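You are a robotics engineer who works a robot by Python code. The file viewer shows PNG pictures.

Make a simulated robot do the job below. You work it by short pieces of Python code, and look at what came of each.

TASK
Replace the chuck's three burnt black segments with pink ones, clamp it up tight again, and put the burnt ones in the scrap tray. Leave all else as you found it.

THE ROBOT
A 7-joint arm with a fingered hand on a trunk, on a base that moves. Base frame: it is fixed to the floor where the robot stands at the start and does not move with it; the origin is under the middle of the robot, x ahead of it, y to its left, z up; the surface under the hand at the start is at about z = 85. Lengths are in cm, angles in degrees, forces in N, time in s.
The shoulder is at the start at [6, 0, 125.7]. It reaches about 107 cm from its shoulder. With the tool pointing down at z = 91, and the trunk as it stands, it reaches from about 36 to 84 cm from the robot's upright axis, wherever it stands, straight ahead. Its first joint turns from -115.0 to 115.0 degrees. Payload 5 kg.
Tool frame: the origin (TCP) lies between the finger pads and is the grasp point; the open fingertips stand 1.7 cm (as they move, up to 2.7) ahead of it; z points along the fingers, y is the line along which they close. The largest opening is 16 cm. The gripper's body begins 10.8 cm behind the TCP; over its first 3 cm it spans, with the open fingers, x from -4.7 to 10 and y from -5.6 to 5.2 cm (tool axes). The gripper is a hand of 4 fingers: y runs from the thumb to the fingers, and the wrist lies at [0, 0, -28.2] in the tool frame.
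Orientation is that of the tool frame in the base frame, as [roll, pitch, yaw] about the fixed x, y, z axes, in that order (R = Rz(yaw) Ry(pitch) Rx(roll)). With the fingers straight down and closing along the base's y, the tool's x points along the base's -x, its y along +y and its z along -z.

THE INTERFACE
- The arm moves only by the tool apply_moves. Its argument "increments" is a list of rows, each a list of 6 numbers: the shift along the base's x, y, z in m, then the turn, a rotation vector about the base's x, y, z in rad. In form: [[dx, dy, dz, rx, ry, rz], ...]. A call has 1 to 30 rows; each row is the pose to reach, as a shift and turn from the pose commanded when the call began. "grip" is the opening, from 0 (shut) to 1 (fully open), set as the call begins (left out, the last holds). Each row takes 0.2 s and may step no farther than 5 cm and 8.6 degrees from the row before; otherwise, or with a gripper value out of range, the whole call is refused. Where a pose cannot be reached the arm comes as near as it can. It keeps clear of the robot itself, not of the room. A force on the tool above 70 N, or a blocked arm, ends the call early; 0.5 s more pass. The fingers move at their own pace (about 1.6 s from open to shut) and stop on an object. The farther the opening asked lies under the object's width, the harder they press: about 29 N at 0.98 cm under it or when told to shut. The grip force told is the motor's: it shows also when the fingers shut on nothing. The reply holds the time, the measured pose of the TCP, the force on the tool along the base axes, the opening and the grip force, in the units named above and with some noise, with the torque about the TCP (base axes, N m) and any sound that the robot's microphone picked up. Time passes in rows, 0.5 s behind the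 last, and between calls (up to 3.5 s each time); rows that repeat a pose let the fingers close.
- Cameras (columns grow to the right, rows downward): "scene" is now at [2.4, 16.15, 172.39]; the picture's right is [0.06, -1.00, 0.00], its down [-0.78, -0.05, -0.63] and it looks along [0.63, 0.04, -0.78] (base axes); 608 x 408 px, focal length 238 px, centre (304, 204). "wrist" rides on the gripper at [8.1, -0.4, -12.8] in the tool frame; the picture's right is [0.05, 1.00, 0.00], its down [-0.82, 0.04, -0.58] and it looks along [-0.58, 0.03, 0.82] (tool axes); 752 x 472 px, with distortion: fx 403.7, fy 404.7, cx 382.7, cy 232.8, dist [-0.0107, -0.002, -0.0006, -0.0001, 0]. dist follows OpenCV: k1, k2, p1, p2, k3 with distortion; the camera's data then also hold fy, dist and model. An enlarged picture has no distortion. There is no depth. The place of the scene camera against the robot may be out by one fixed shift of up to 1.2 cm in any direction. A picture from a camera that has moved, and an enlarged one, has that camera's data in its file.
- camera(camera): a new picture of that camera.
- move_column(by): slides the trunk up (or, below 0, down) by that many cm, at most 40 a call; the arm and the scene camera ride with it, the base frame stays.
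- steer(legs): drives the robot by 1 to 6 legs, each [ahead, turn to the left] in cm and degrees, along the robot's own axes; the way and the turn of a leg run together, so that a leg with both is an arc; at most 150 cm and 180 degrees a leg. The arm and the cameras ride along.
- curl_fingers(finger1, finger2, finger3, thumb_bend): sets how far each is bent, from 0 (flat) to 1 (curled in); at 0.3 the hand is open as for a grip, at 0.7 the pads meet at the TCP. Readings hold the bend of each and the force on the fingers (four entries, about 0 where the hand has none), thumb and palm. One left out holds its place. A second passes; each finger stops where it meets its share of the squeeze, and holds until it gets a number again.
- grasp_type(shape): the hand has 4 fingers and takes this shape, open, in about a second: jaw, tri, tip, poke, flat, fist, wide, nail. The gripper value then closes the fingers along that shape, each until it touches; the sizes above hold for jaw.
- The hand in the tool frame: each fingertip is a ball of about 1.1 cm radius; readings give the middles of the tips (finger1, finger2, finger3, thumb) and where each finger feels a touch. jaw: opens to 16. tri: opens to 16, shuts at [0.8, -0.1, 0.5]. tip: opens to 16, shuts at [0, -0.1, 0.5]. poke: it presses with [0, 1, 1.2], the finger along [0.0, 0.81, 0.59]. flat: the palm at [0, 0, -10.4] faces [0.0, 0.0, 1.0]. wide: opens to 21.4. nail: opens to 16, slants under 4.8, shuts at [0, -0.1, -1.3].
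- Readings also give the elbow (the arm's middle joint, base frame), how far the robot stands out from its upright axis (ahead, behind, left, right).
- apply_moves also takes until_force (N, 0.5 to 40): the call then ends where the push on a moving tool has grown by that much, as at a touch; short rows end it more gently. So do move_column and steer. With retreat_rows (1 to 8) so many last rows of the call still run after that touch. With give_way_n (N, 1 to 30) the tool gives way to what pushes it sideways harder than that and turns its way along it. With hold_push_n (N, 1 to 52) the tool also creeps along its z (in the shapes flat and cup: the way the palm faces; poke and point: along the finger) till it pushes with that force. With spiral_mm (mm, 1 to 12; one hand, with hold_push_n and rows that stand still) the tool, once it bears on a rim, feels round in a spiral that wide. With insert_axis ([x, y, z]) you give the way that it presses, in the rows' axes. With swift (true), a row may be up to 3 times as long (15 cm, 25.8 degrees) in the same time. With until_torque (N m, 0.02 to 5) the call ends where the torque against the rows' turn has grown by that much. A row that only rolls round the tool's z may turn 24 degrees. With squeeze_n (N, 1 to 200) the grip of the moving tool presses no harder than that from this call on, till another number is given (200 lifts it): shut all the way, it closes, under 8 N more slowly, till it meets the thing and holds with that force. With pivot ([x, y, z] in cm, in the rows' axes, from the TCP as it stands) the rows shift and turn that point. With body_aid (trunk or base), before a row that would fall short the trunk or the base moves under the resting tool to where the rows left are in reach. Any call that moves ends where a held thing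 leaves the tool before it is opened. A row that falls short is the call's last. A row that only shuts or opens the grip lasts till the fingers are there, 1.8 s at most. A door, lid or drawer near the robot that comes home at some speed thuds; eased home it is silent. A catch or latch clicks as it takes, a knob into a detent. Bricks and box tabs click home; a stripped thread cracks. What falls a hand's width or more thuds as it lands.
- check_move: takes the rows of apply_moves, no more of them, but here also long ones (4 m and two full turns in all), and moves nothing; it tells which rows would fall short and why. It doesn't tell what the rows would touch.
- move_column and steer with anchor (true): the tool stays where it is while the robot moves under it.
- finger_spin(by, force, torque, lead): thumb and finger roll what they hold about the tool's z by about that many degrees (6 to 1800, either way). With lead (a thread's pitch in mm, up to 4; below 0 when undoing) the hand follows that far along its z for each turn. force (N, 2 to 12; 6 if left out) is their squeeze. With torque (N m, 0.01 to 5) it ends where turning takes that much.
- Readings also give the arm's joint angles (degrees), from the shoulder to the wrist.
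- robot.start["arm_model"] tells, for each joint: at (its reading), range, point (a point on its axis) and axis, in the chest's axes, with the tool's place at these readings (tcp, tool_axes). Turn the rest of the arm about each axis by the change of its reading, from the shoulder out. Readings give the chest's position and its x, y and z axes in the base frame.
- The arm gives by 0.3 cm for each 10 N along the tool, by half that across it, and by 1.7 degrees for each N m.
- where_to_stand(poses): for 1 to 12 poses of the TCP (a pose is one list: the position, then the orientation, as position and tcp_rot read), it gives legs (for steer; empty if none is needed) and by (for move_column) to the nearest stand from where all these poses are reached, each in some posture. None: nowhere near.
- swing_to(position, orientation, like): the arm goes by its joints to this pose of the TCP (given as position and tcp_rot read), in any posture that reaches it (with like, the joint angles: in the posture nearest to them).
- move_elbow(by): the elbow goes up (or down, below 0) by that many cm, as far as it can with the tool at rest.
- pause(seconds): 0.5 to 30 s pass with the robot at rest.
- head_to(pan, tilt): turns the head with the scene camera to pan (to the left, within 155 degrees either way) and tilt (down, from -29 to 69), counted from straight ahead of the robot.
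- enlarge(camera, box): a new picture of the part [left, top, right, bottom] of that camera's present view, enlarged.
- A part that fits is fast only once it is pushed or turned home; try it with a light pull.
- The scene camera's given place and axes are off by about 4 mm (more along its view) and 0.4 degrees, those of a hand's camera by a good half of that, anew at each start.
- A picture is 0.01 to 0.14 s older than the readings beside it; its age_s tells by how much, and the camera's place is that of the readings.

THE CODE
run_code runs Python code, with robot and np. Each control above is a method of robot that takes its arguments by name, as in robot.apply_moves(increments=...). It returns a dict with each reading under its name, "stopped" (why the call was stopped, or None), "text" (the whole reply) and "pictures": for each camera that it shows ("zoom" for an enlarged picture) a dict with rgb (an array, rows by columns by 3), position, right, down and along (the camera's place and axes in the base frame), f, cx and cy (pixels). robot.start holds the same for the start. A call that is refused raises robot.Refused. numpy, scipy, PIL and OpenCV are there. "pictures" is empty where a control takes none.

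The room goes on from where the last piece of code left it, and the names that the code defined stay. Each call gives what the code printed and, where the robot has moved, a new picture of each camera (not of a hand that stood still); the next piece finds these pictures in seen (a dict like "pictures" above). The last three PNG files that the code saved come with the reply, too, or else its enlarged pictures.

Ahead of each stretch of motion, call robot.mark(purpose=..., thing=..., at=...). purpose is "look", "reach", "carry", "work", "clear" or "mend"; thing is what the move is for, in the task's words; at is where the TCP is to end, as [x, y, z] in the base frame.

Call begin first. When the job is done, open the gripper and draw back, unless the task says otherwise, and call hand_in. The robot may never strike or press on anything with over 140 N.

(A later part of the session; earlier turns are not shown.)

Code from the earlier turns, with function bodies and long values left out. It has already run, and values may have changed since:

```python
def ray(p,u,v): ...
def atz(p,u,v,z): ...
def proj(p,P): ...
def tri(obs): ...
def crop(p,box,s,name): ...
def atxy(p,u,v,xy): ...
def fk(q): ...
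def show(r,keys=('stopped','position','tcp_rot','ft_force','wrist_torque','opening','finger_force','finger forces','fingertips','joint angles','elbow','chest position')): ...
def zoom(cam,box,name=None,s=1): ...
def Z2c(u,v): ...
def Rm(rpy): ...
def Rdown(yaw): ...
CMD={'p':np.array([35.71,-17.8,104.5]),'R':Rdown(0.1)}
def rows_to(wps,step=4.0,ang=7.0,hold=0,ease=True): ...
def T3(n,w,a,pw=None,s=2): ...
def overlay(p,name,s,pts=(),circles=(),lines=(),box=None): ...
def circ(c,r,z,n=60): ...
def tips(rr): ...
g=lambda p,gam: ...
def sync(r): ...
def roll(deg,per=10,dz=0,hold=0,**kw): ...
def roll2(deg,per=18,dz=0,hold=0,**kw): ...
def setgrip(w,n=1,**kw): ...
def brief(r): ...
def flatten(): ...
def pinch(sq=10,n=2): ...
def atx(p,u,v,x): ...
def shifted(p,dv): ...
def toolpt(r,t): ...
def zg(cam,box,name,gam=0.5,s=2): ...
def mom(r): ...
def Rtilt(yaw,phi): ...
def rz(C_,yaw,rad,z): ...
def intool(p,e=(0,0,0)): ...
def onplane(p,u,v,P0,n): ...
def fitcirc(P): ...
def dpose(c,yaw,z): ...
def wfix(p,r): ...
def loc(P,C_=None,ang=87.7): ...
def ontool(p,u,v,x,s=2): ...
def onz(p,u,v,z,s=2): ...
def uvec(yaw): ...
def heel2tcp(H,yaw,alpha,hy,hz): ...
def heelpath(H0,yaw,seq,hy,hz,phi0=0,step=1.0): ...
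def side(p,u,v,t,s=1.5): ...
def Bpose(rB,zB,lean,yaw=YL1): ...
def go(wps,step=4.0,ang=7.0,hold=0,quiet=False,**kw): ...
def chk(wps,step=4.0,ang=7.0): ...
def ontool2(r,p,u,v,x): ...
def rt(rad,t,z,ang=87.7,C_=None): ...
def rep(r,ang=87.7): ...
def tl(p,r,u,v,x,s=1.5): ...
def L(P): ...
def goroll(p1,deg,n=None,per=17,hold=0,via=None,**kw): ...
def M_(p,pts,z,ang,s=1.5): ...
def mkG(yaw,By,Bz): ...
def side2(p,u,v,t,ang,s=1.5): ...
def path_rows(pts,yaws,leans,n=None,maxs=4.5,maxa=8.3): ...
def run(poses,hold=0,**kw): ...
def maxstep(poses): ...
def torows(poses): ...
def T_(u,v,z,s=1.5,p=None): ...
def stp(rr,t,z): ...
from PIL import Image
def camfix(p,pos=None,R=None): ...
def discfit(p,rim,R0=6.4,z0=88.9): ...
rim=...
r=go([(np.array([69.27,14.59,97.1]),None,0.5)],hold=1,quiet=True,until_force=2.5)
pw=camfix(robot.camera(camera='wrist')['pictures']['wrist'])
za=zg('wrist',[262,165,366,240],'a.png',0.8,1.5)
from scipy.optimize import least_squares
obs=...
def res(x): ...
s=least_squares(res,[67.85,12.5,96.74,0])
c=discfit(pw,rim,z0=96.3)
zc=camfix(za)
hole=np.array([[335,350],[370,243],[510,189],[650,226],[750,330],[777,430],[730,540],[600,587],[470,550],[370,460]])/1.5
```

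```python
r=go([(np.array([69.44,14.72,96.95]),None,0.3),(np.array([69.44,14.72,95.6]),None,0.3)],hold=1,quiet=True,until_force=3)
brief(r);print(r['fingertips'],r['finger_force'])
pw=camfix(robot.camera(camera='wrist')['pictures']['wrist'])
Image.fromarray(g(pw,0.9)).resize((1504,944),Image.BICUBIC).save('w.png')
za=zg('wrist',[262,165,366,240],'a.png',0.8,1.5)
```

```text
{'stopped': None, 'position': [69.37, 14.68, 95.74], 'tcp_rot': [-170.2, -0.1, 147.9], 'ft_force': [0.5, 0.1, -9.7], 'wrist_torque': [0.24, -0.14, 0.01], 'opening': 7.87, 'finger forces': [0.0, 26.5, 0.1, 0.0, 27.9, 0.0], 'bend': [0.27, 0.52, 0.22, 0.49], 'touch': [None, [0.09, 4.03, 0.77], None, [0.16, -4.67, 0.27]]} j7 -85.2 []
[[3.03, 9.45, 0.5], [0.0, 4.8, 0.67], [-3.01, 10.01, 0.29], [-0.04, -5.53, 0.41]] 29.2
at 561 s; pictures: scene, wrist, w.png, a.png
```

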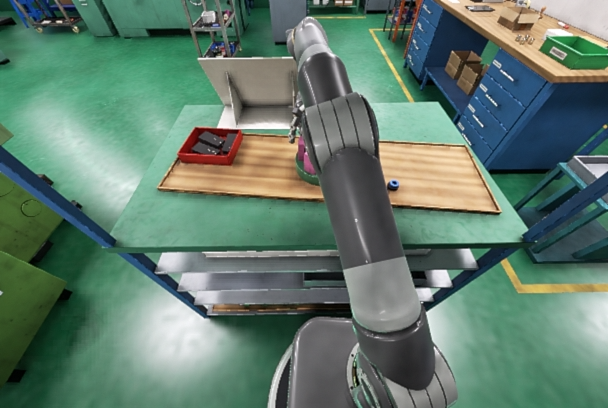

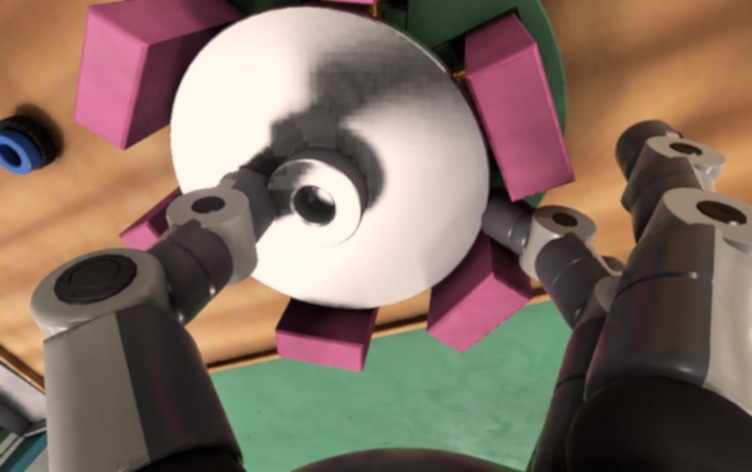

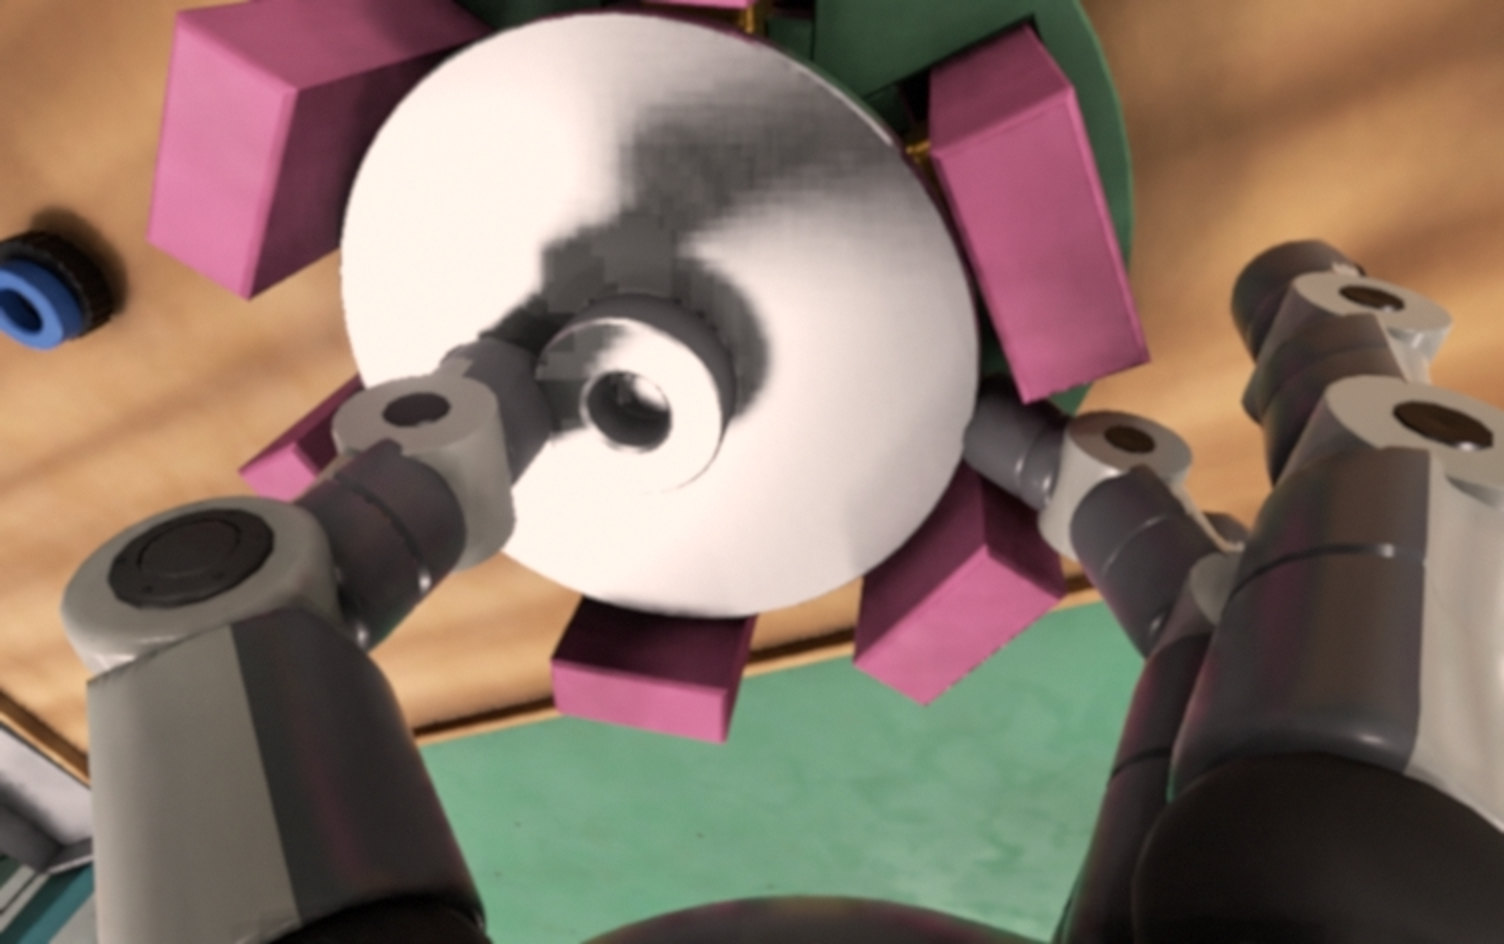

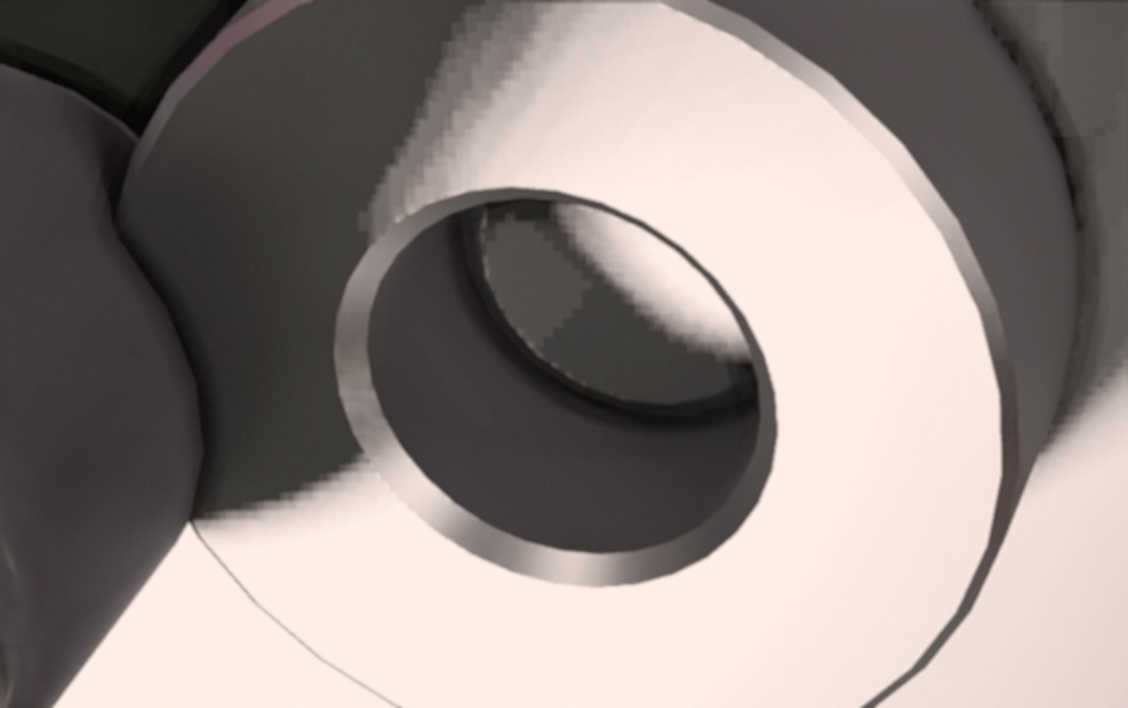

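```python
r=go([(np.array([69.42,14.70,93.2]),None,0.5),(np.array([69.42,14.70,92.3]),None,0.2)],hold=1,quiet=True,until_force=6)
brief(r);print(r['fingertips'],r['finger_force'])
r=robot.pause(seconds=0.5);brief(r)
pw=camfix(robot.camera(camera='wrist')['pictures']['wrist'])
Image.fromarray(g(pw,0.9)).resize((1504,944),Image.BICUBIC).save('w.png')
```

```text
{'stopped': "stopped in row 11: the force on the tool changed by as much as was asked; the commanded pose now lies on the row's line, as far along as the tool got", 'position': [69.51, 14.56, 92.57], 'tcp_rot': [-170.4, 0.0, 147.8], 'ft_force': [-2.2, -1.3, -8.0], 'wrist_torque': [0.3, -0.18, -0.01], 'opening': 7.81, 'finger forces': [0.1, 26.4, 0.0, 0.0, 28.6, 0.0], 'bend': [0.27, 0.52, 0.22, 0.49], 'touch': [None, [0.12, 3.97, 0.69], None, [0.09, -4.58, 0.17]]} j7 -82.0 []
[[3.03, 9.45, 0.5], [-0.04, 4.69, 0.64], [-3.01, 10.01, 0.29], [-0.04, -5.53, 0.41]] 28.4
{'stopped': None, 'position': [69.51, 14.56, 92.58], 'tcp_rot': [-170.4, 0.0, 147.8], 'mean force': [-2.41, -0.93, -7.42], 'ft_force': [-2.0, -1.3, -6.4], 'wrist_torque': [0.3, -0.17, 0.0], 'opening': 7.81, 'finger forces': [0.0, 26.2, 0.0, 0.0, 28.6, 0.1], 'bend': [0.27, 0.52, 0.22, 0.49], 'touch': [None, [0.15, 4.03, 0.72], None, [0.12, -4.65, 0.22]]} j7 -82.0 []
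at 565 s; pictures: scene, wrist, w.png
```

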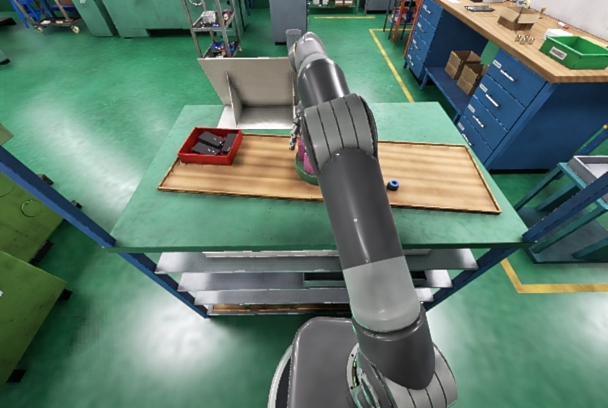

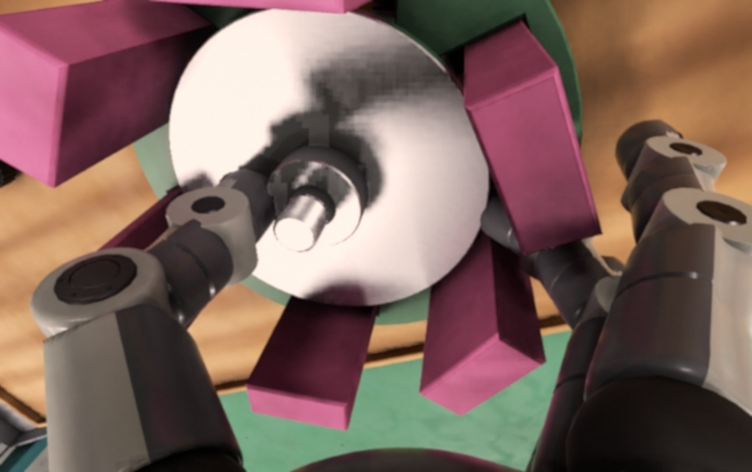

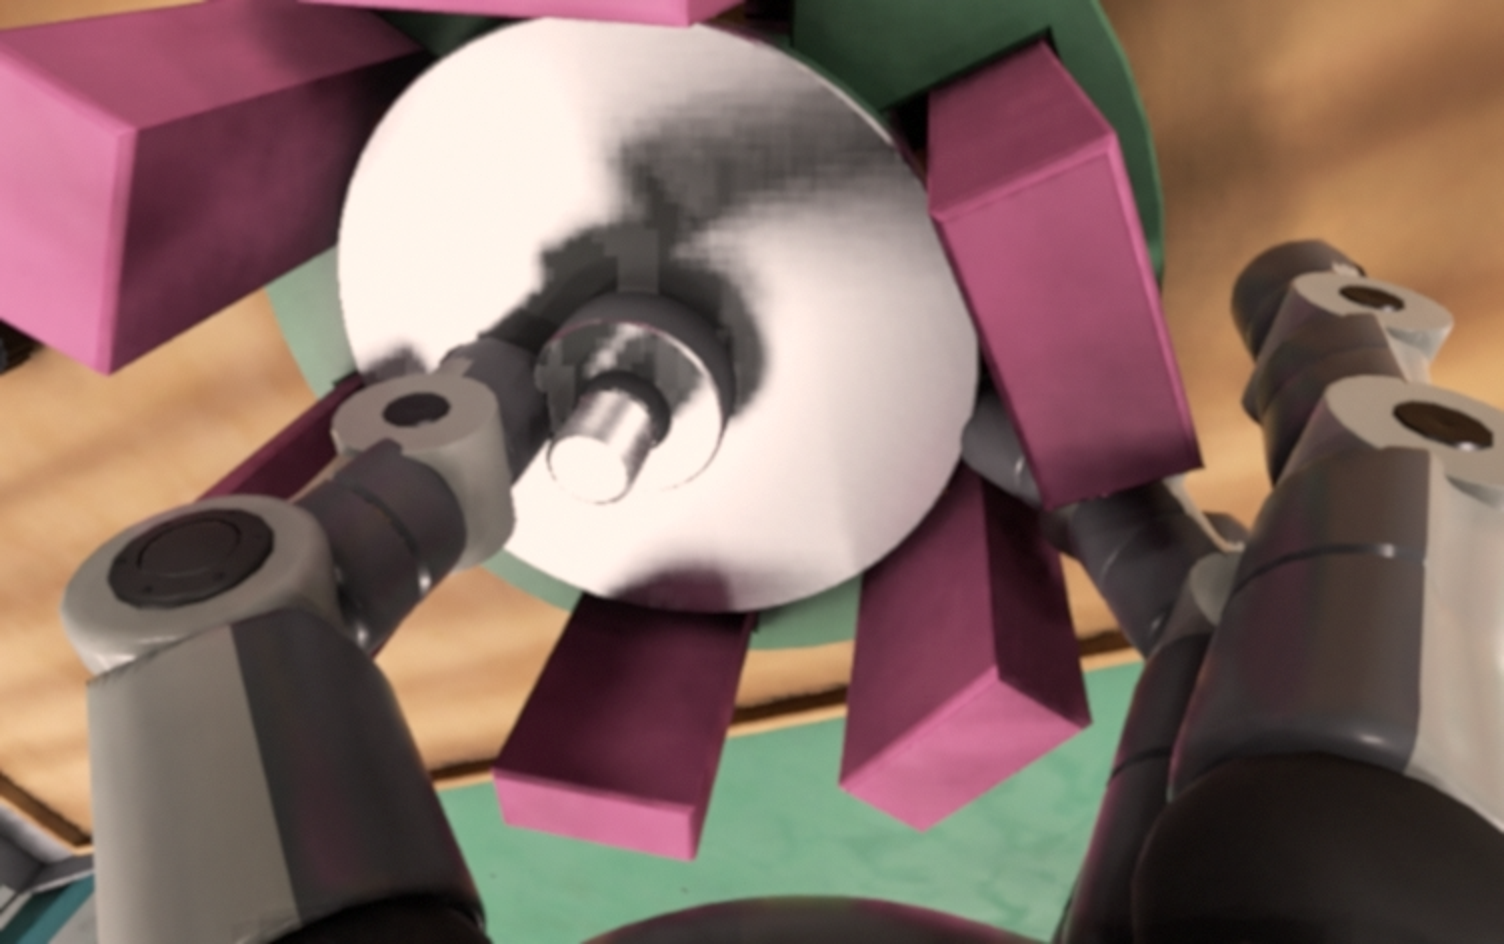

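```python
robot.mark(purpose='clear',thing='steel clamp disc',at=[69.35,14.55,100.6])
r=setgrip(9.3,n=2);brief(r);print(r['fingertips'])
pw0=camfix(robot.camera(camera='wrist')['pictures']['wrist'])
Image.fromarray(g(pw0,0.9)).resize((1128,708),Image.BICUBIC).save('w0.png')
if max(r['finger forces'])<1.5:
    r=go([(np.array([69.38,14.58,94.0]),None,0.7),(np.array([69.38,14.58,100.6]),None,2.2)],quiet=True,until_force=6) if False else go([(np.array([69.38,14.58,94.0]),None,0.7),(np.array([69.38,14.58,100.6]),None,2.2)],quiet=True)
    brief(r)
    pw=camfix(robot.camera(camera='wrist')['pictures']['wrist'])
    Image.fromarray(g(pw,0.9)).resize((1504,944),Image.BICUBIC).save('w.png')
```

```text
{'stopped': None, 'position': [69.48, 14.77, 92.55], 'tcp_rot': [-170.4, 0.1, 147.8], 'mean force': [-0.35, 0.01, -1.65], 'ft_force': [3.2, 2.5, -1.2], 'wrist_torque': [0.02, 0.0, -0.05], 'opening': 8.14, 'finger forces': [0.1, 16.4, 0.0, 0.0, 12.3, 0.0], 'bend': [0.13, 0.53, 0.1, 0.48], 'touch': [None, [0.13, 3.75, 0.78], None, [0.11, -4.8, 0.23]]} j7 -82.0 []
[[2.99, 11.21, -0.42], [-0.01, 4.46, 0.66], [-3.01, 11.48, -0.7], [-0.02, -5.8, 0.46]]
at 566 s; pictures: scene, wrist, w0.png
```

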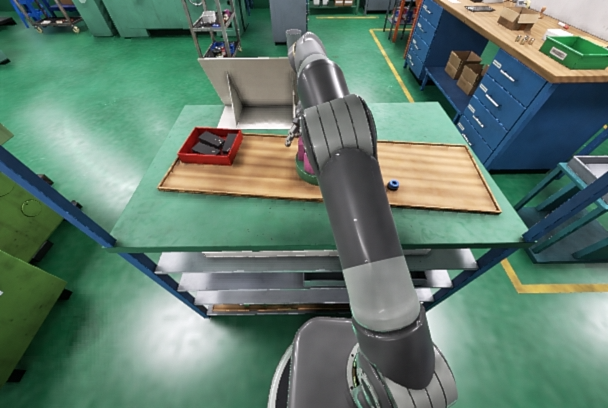

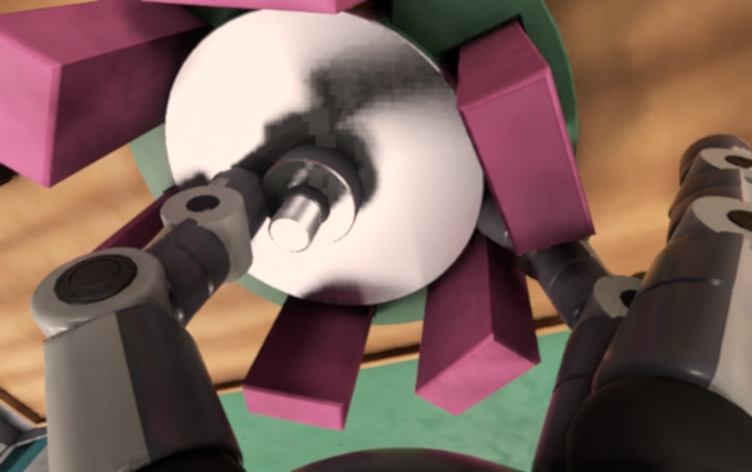

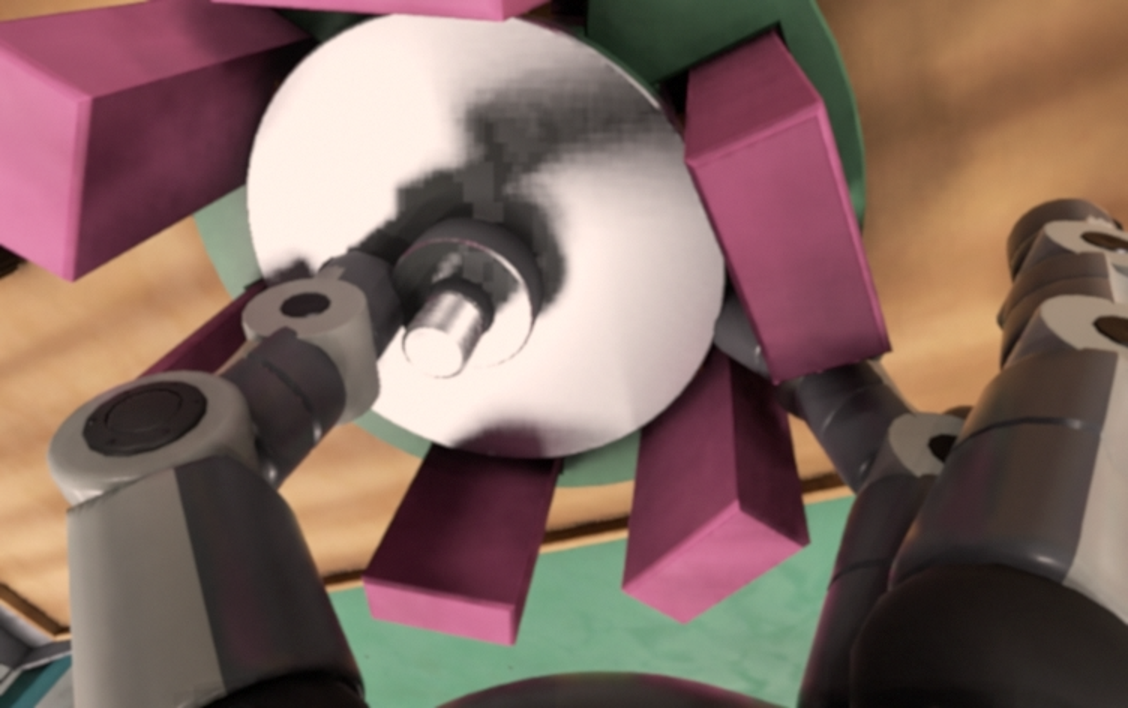

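```python
r=robot.pause(seconds=0.6);brief(r);print(r['fingertips'])
pw0=camfix(robot.camera(camera='wrist')['pictures']['wrist'])
Image.fromarray(g(pw0,0.9)).resize((1128,708),Image.BICUBIC).save('w0.png')
```

```text
{'stopped': None, 'position': [69.38, 14.65, 92.67], 'tcp_rot': [-170.6, 0.1, 147.7], 'mean force': [-0.04, -0.17, 1.72], 'ft_force': [0.0, -0.8, 2.5], 'wrist_torque': [0.06, -0.07, -0.02], 'opening': 9.68, 'finger forces': [0.0, 1.7, 0.1, 0.0, 0.0, 0.0], 'bend': [0.03, 0.45, 0.01, 0.46], 'touch': [None, [0.1, 6.34, 1.74], None, None]} j7 -82.0 []
[[3.02, 12.21, -1.15], [0.06, 6.05, 0.64], [-2.98, 12.49, -1.5], [0.02, -5.92, 0.39]]
at 567 s; pictures: scene, wrist, w0.png
```

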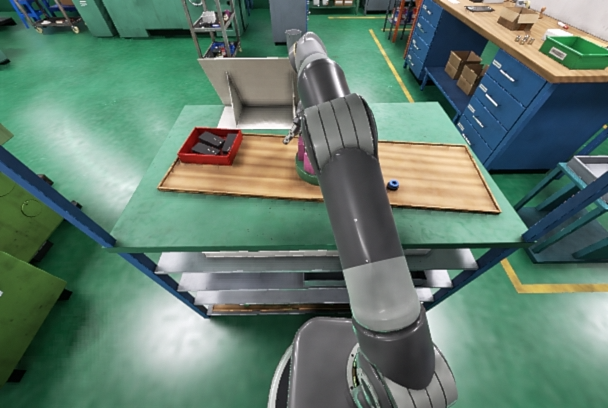

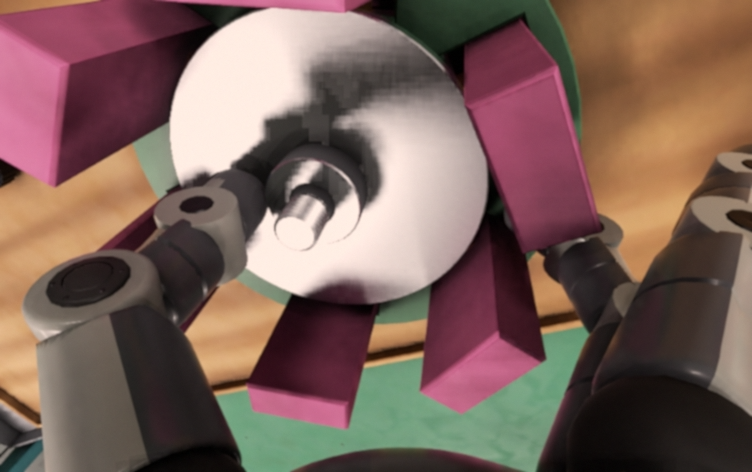

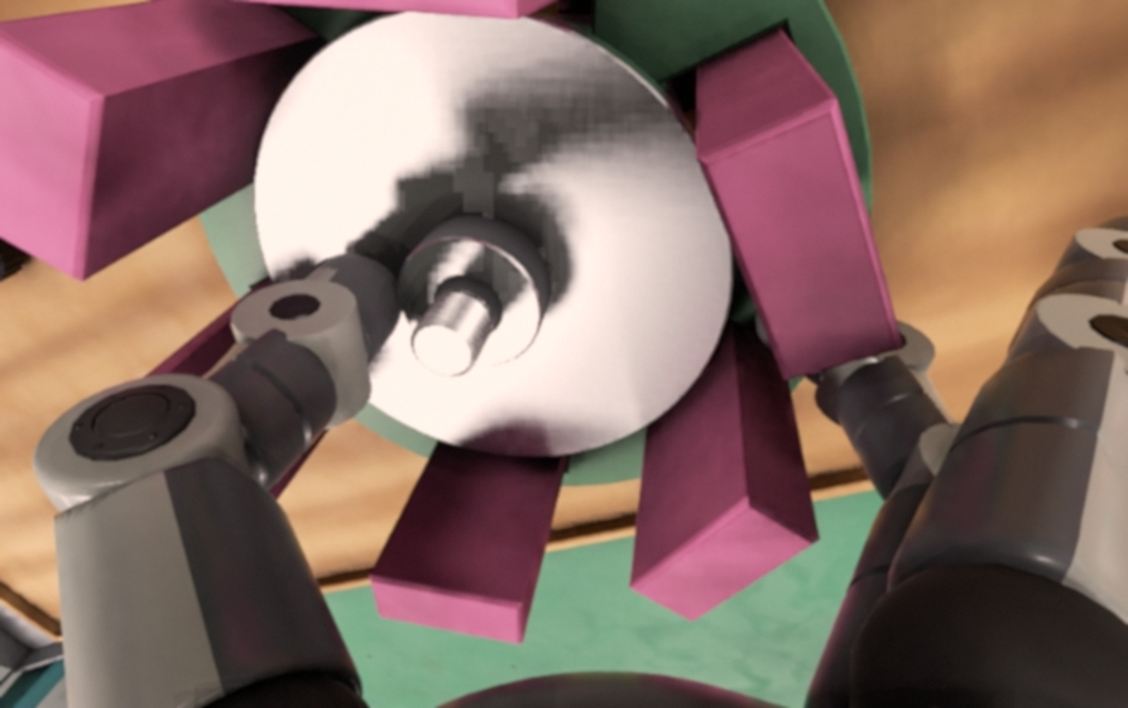

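```python
r=go([(np.array([69.38,14.6,94.0]),None,0.7),(np.array([69.38,14.6,100.6]),None,2.2)],quiet=True)
brief(r)
pw=camfix(robot.camera(camera='wrist')['pictures']['wrist'])
Image.fromarray(g(pw,0.9)).resize((1504,944),Image.BICUBIC).save('w.png')
zs=zg('wrist',[30,85,130,165],'a.png',0.8,1.0)
```

```text
{'stopped': None, 'position': [69.46, 14.69, 100.45], 'tcp_rot': [-170.3, -0.2, 147.8], 'ft_force': [0.4, 0.1, -0.1], 'wrist_torque': [-0.01, -0.02, 0.03], 'opening': 9.41, 'finger forces': [0.0, 0.0, 0.0, 0.0, 0.0, 0.0], 'bend': [0.06, 0.47, 0.01, 0.47]} j7 -91.0 []
at 569 s; pictures: scene, wrist, w.png, a.png
```

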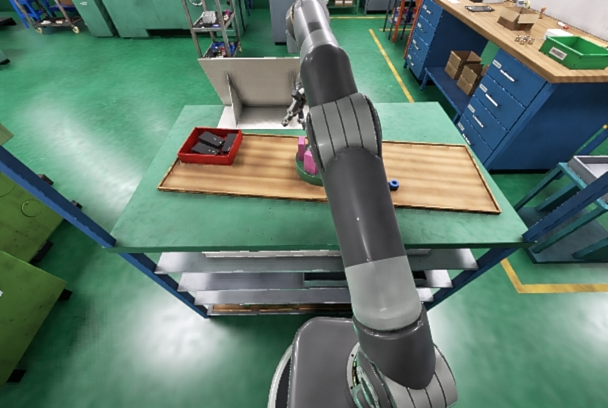

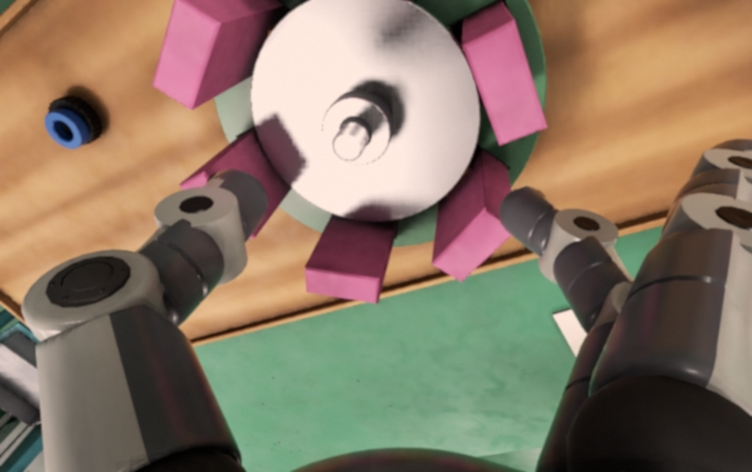

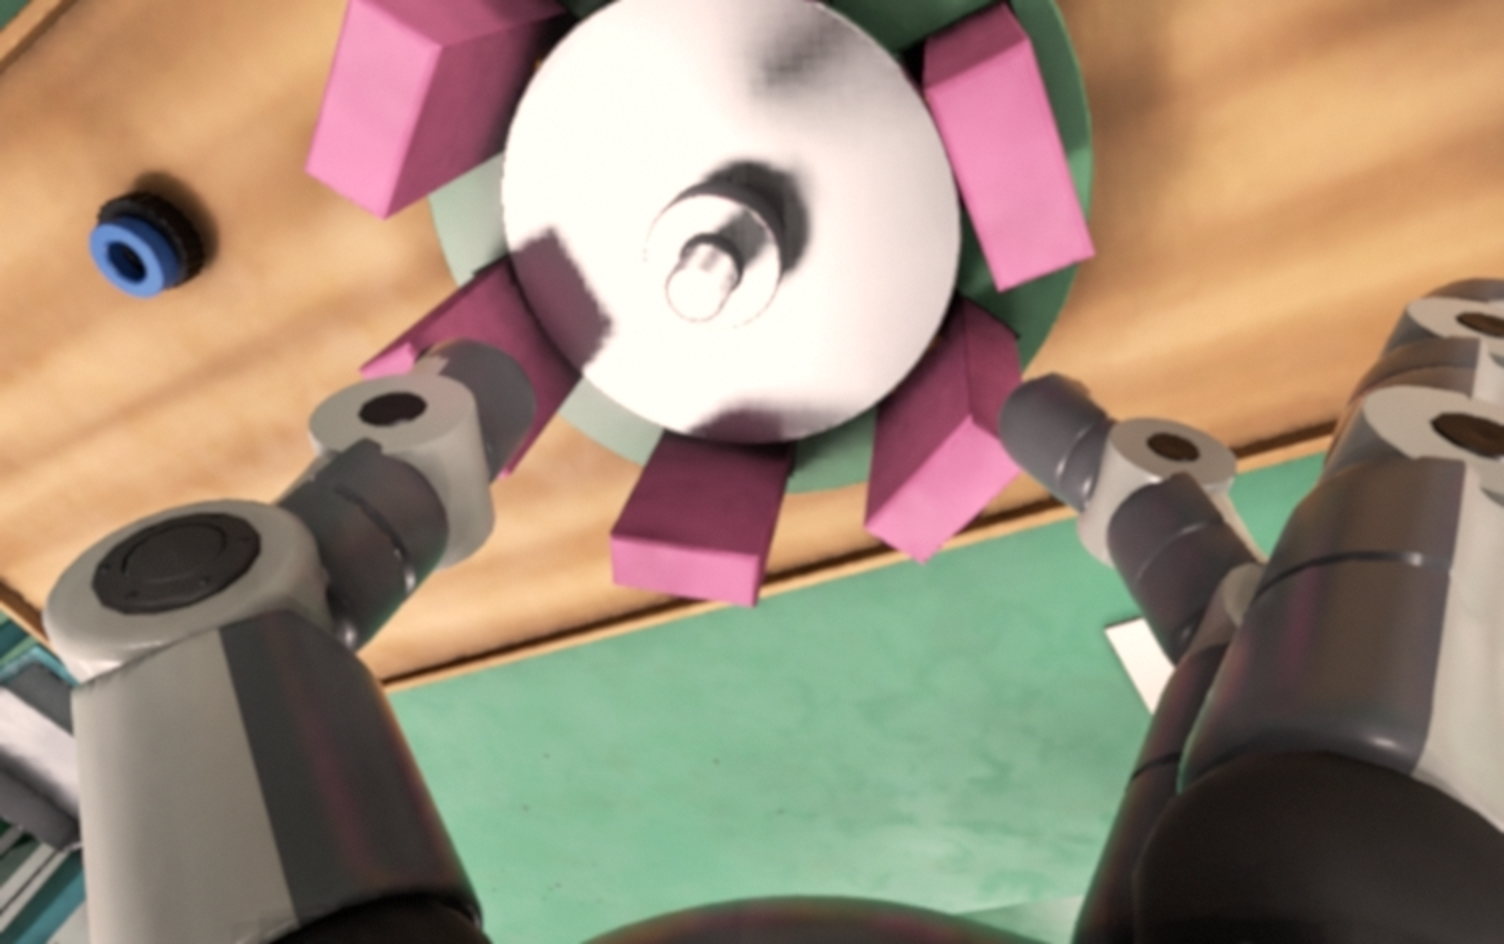

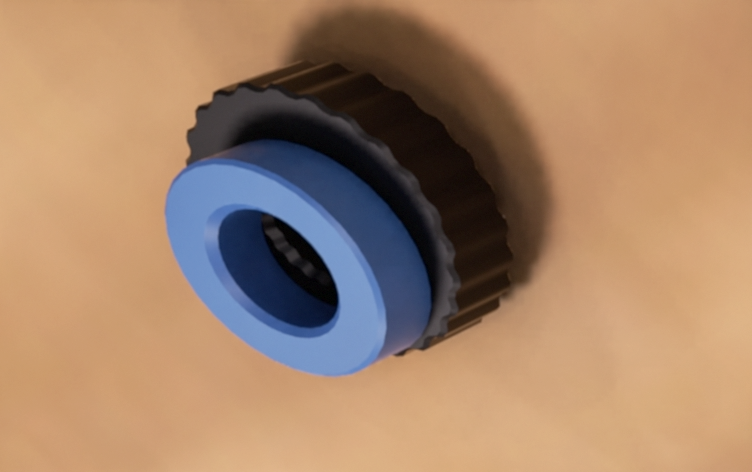

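```python
rimc=np.array([[502,180],[518,95],[565,20],[830,8],[900,75],[945,160],[960,240],[940,335],[880,405],[770,443],[670,428],[580,370],[525,290]],float)/2
c=discfit(pw,rimc,z0=91.8);print('disc',c)
pts=np.array([atz(pw,u,v,c[2])[:2] for u,v in rimc]);print(np.round(np.linalg.norm(pts-c[:2],axis=1),2))
print('stud top',atz(pw,697/2,291/2,95.3))
zsf=camfix(zs)
top=np.array([[165,215],[178,176],[215,158],[280,172],[345,225],[385,310],[375,355],[330,375],[260,355],[190,285]],float)
for z in (88.1,88.2): print(z,fitcirc(np.array([atz(zsf,u,v,z)[:2] for u,v in top])))
nt=np.array([[188,140],[205,102],[245,85],[310,98],[385,148],[440,215],[458,290],[440,340]],float)
for z in (87.15,): print(z,fitcirc(np.array([atz(zsf,u,v,z)[:2] for u,v in nt])))
```

```text
disc [67.84 12.46 92.09]
[6.36 6.47 6.62 6.39 6.27 6.26 6.37 6.53 6.54 6.43 6.36 6.32 6.3 ]
stud top [67.85 12.53 95.3 ]
88.1 [ 58.91 -10.5    1.48]
88.2 [ 58.92 -10.38   1.48]
87.15 [ 58.67 -10.39   1.85]
at 569 s; pictures: none, as the robot has not moved
```

```python
zd=camfix(zg('wrist',[200,0,560,226],'a.png',1.4,1.5))
import cv2
from scipy.ndimage import map_coordinates,gaussian_filter
def rimpts(p,c,R0,angs,w=0.5,chan=None):
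    im=p['rgb'].astype(float); L=gaussian_filter(im[...,1] if chan is None else im[...,chan],0.7)
    out=[]
    for a in np.radians(angs):
        rs=np.linspace(R0-w,R0+w,81)
        uv=np.array([proj(p,c+[q*np.cos(a),q*np.sin(a),0]) for q in rs])[:,:2]
        if uv.min()<2 or uv[:,0].max()>749 or uv[:,1].max()>469: continue
        val=map_coordinates(L,[uv[:,1],uv[:,0]],order=1);gq=-np.gradient(val);i=np.argmax(gq)
        out.append((np.degrees(a),uv[i,0],uv[i,1],gq[i]))
    return np.array(out)
E=rimpts(zd,np.array([67.84,12.46,92.0]),6.4,np.arange(0,360,8))
def cres(x,p,uv,R0=6.4):
    n=np.array([x[3],x[4],1.]);n/=np.linalg.norm(n);o=[]
    for u,v in uv:
        d=atz(p,u,v,0)-p['position'];t=((x[:3]-p['position'])@n)/(d@n);o.append(np.linalg.norm(p['position']+t*d-x[:3])-R0)
    return np.array(o)
s=least_squares(cres,[67.84,12.46,92,0,0],args=(zd,E[:,1:3]),loss='soft_l1',f_scale=0.03);print(s.x,np.degrees(s.x[3:]));print(np.round(np.c_[E[:,0],s.fun].T,2))
s=least_squares(lambda x:cres(np.r_[x,0,0],zd,E[:,1:3]),[67.84,12.46,92],loss='soft_l1',f_scale=0.03);print(s.x);print(np.round(s.fun,2))
```

```text
Traceback (most recent call last):
  File "code190", line 15, in <module>
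    E=rimpts(zd,np.array([67.84,12.46,92.0]),6.4,np.arange(0,360,8))
  File "code190", line 11, in rimpts
    if uv.min()<2 or uv[:,0].max()>749 or uv[:,1].max()>469: continue
                                          ~~^^^^^
IndexError: index 1 is out of bounds for axis 1 with size 1
at 569 s; pictures: a.png
```

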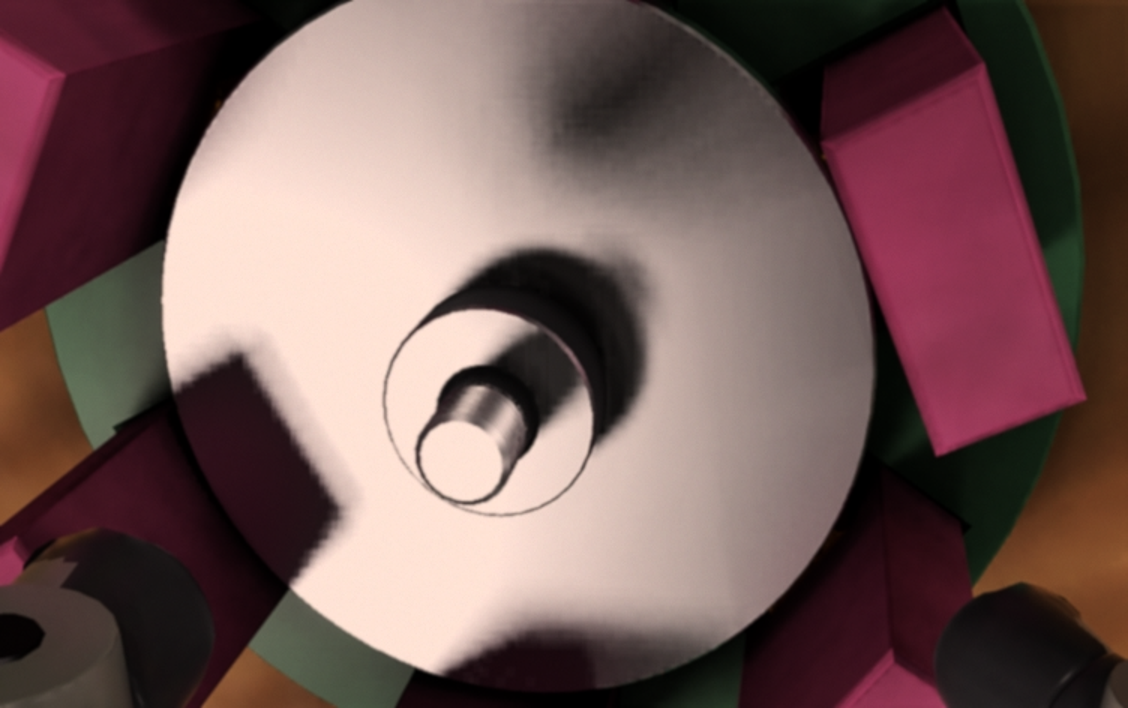

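```python
def rimpts(p,c,R0,angs,w=0.5,chan=1,sgn=-1):
    im=p['rgb'].astype(float); L=gaussian_filter(im[...,chan],0.7)
    out=[]
    for a in np.radians(angs):
        rs=np.linspace(R0-w,R0+w,81)
        uv=np.array([np.ravel(proj(p,c+np.array([q*np.cos(a),q*np.sin(a),0])))[:2] for q in rs])
        if uv.min()<2 or uv[:,0].max()>749 or uv[:,1].max()>469: continue
        val=map_coordinates(L,[uv[:,1],uv[:,0]],order=1);gq=sgn*np.gradient(val);i=np.argmax(gq)
        out.append((np.degrees(a),uv[i,0],uv[i,1],gq[i]))
    return np.array(out)
def cres(x,p,uv,R0=6.4):
    n=np.array([x[3],x[4],1.]);n/=np.linalg.norm(n);o=[]
    for u,v in uv:
        d=atz(p,u,v,0)-p['position'];t=((x[:3]-p['position'])@n)/(d@n);o.append(np.linalg.norm(p['position']+t*d-x[:3])-R0)
    return np.array(o)
E=rimpts(zd,np.array([67.84,12.46,92.0]),6.4,np.arange(0,360,8))
s=least_squares(cres,[67.84,12.46,92,0,0],args=(zd,E[:,1:3]),loss='soft_l1',f_scale=0.03);print(s.x,np.degrees(s.x[3:]));print(np.round(np.c_[E[:,0],s.fun].T,2))
s=least_squares(lambda x:cres(np.r_[x,0,0],zd,E[:,1:3]),[67.84,12.46,92],loss='soft_l1',f_scale=0.03);print(s.x);print(np.round(s.fun,2))
print('stud',atz(zd,463/1.5,461/1.5,95.3),'hub',[ (z,fitcirc(np.array([atz(zd,u/1.5,v/1.5,z)[:2] for u,v in [(384,395),(410,337),(475,309),(550,335),(594,420),(570,488),(500,516),(420,475)]]))) for z in (93.25,93.4)])
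```

```text
[67.88 12.37 91.92 -0.01 -0.  ] [-0.35 -0.21]
[[  0.     8.    16.    24.    32.    40.    48.    56.    64.    72.
   80.    88.    96.   104.   112.   120.   184.   192.   200.   208.
  216.   224.   232.   240.   248.   256.   264.   272.   280.   288.
  296.   304.   312.   320.   352.  ]
 [  0.02   0.01  -0.01  -0.01   0.     0.    -0.    -0.     0.    -0.
   -0.01  -0.02  -0.01  -0.01   0.05   0.05  -0.01  -0.01  -0.01   0.
   -0.     0.    -0.     0.     0.01   0.02   0.02  -0.01   0.01  -0.01
   -0.01  -0.01   0.01  -0.35   0.02]]
[67.89 12.37 91.91]
[ 0.03  0.02  0.   -0.    0.    0.   -0.   -0.01 -0.   -0.01 -0.01 -0.02
 -0.02 -0.02  0.05  0.05  0.01 -0.    0.    0.01 -0.    0.   -0.01 -0.
  0.    0.01  0.01 -0.02  0.01 -0.01 -0.01 -0.01  0.02 -0.35  0.03]
stud [67.9  12.45 95.3 ] hub [(93.25, array([67.92, 12.39,  1.81])), (93.4, array([67.88, 12.45,  1.79]))]
at 569 s; pictures: none, as the robot has not moved
```

```python
robot.mark(purpose='reach',thing='blue sleeve',at=[58.9,-10.5,88.6])
p0=CMD['p'].copy()
pts=[p0,(66,6,100.6),(60.5,-6.5,98.3),(59.0,-10.2,94),(58.9,-10.5,91.3)]
poses=path_rows(pts,[-32.3,-24,-9,-4,-4],[9.7,6,1.5,0,0],maxs=[4,4.2,3.5,2],maxa=7)
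print(len(poses))
r=run(poses,hold=1,grip=4.6/16)
brief(r);print(r['fingertips'])
zs=camfix(zg('wrist',[280,90,480,250],'a.png',0.8,1.5))
```

```text
9
{'stopped': None, 'position': [58.84, -10.5, 91.34], 'tcp_rot': [179.8, -0.1, 176.1], 'ft_force': [0.3, -0.6, 0.6], 'wrist_torque': [0.01, 0.04, 0.01], 'opening': 4.65, 'finger forces': [0.0, 0.0, 0.0, 0.1, 0.0, 0.0], 'bend': [0.01, 0.59, 0.08, 0.58]} j7 -125.6 []
[[3.0, 12.45, -1.53], [0.02, 3.32, 0.58], [-2.98, 11.45, -0.7], [-0.02, -3.63, 0.4]]
at 572 s; pictures: scene, wrist, a.png
```

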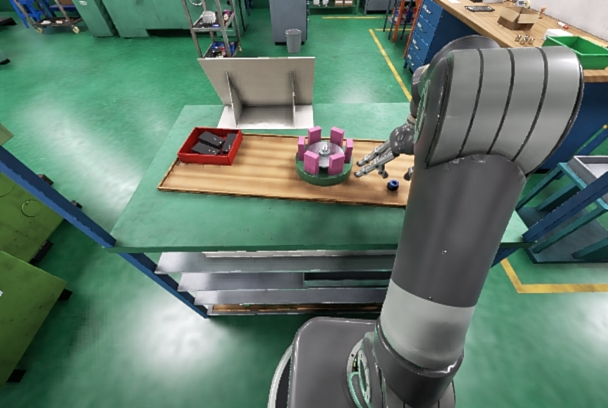

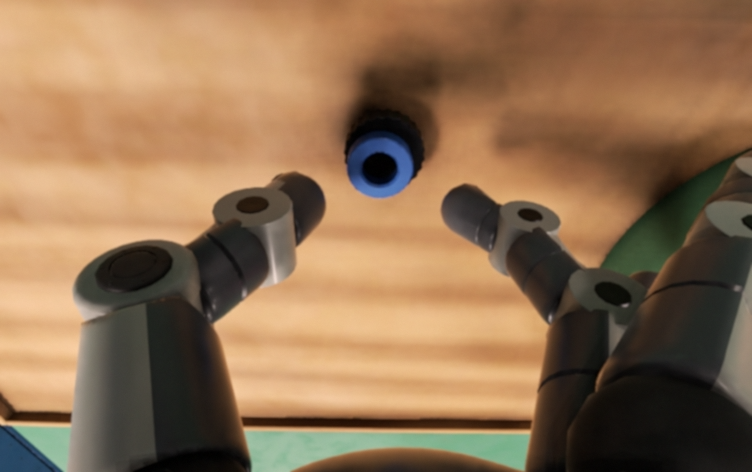

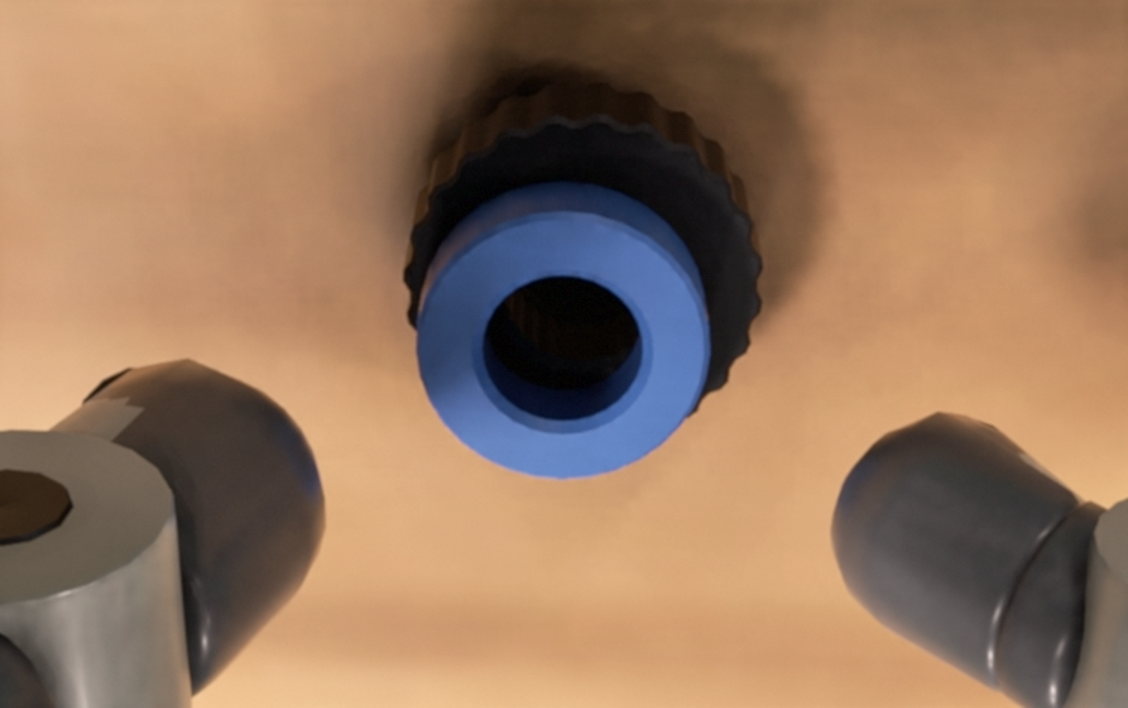

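```python
top=np.array([[416,345],[440,272],[495,225],[565,211],[640,230],[692,280],[711,350],[690,415],[635,462],[565,478],[490,462],[437,412]],float)/1.5
nt=np.array([[407,280],[425,205],[470,155],[530,128],[600,120],[670,140],[725,180],[757,255],[760,300],[748,350]],float)/1.5
for z in (88.0,88.1,88.2,88.3): print('sleeve',z,fitcirc(np.array([atz(zs,u,v,z)[:2] for u,v in top])))
for z in (87.05,87.15,87.25): print('nut',z,fitcirc(np.array([atz(zs,u,v,z)[:2] for u,v in nt])))
# triangulate with the view from over the chuck
print(tri)
import inspect;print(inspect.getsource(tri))
```

```text
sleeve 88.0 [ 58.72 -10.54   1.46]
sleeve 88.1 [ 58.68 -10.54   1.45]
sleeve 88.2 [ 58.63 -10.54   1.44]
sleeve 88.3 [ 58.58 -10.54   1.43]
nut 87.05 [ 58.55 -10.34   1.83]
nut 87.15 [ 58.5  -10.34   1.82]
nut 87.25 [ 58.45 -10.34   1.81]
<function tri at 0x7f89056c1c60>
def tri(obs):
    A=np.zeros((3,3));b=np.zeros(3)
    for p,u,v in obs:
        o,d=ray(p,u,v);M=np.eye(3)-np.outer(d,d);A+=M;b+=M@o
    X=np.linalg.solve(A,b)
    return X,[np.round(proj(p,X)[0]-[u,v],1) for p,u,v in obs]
at 572 s; pictures: none, as the robot has not moved
```

```python
r=go([(np.array([58.76,-10.54,89.2]),None,1.1),(np.array([58.76,-10.54,88.52]),None,0.4)],quiet=True)
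r=setgrip(0,n=2,squeeze_n=6)
brief(r);print(r['fingertips'],r['finger_force'])
zs=camfix(zg('wrist',[280,120,480,280],'a.png',0.8,1.5))
```

```text
{'stopped': None, 'position': [58.81, -10.36, 88.64], 'tcp_rot': [179.8, 0.0, 176.1], 'mean force': [-0.05, 0.0, 0.22], 'ft_force': [1.2, 0.0, 0.8], 'wrist_torque': [0.0, -0.03, 0.03], 'opening': 2.74, 'finger forces': [0.0, 4.7, 0.0, 0.0, 4.5, 0.1], 'bend': [0.16, 0.64, 0.16, 0.63], 'touch': [None, [0.05, 1.46, 0.8], None, [0.2, -1.64, 0.64]]} j7 -124.4 []
[[3.07, 10.96, -0.38], [0.04, 2.33, 0.57], [-2.98, 10.74, -0.25], [-0.03, -2.65, 0.39]] 5.9
at 575 s; pictures: scene, wrist, a.png
```

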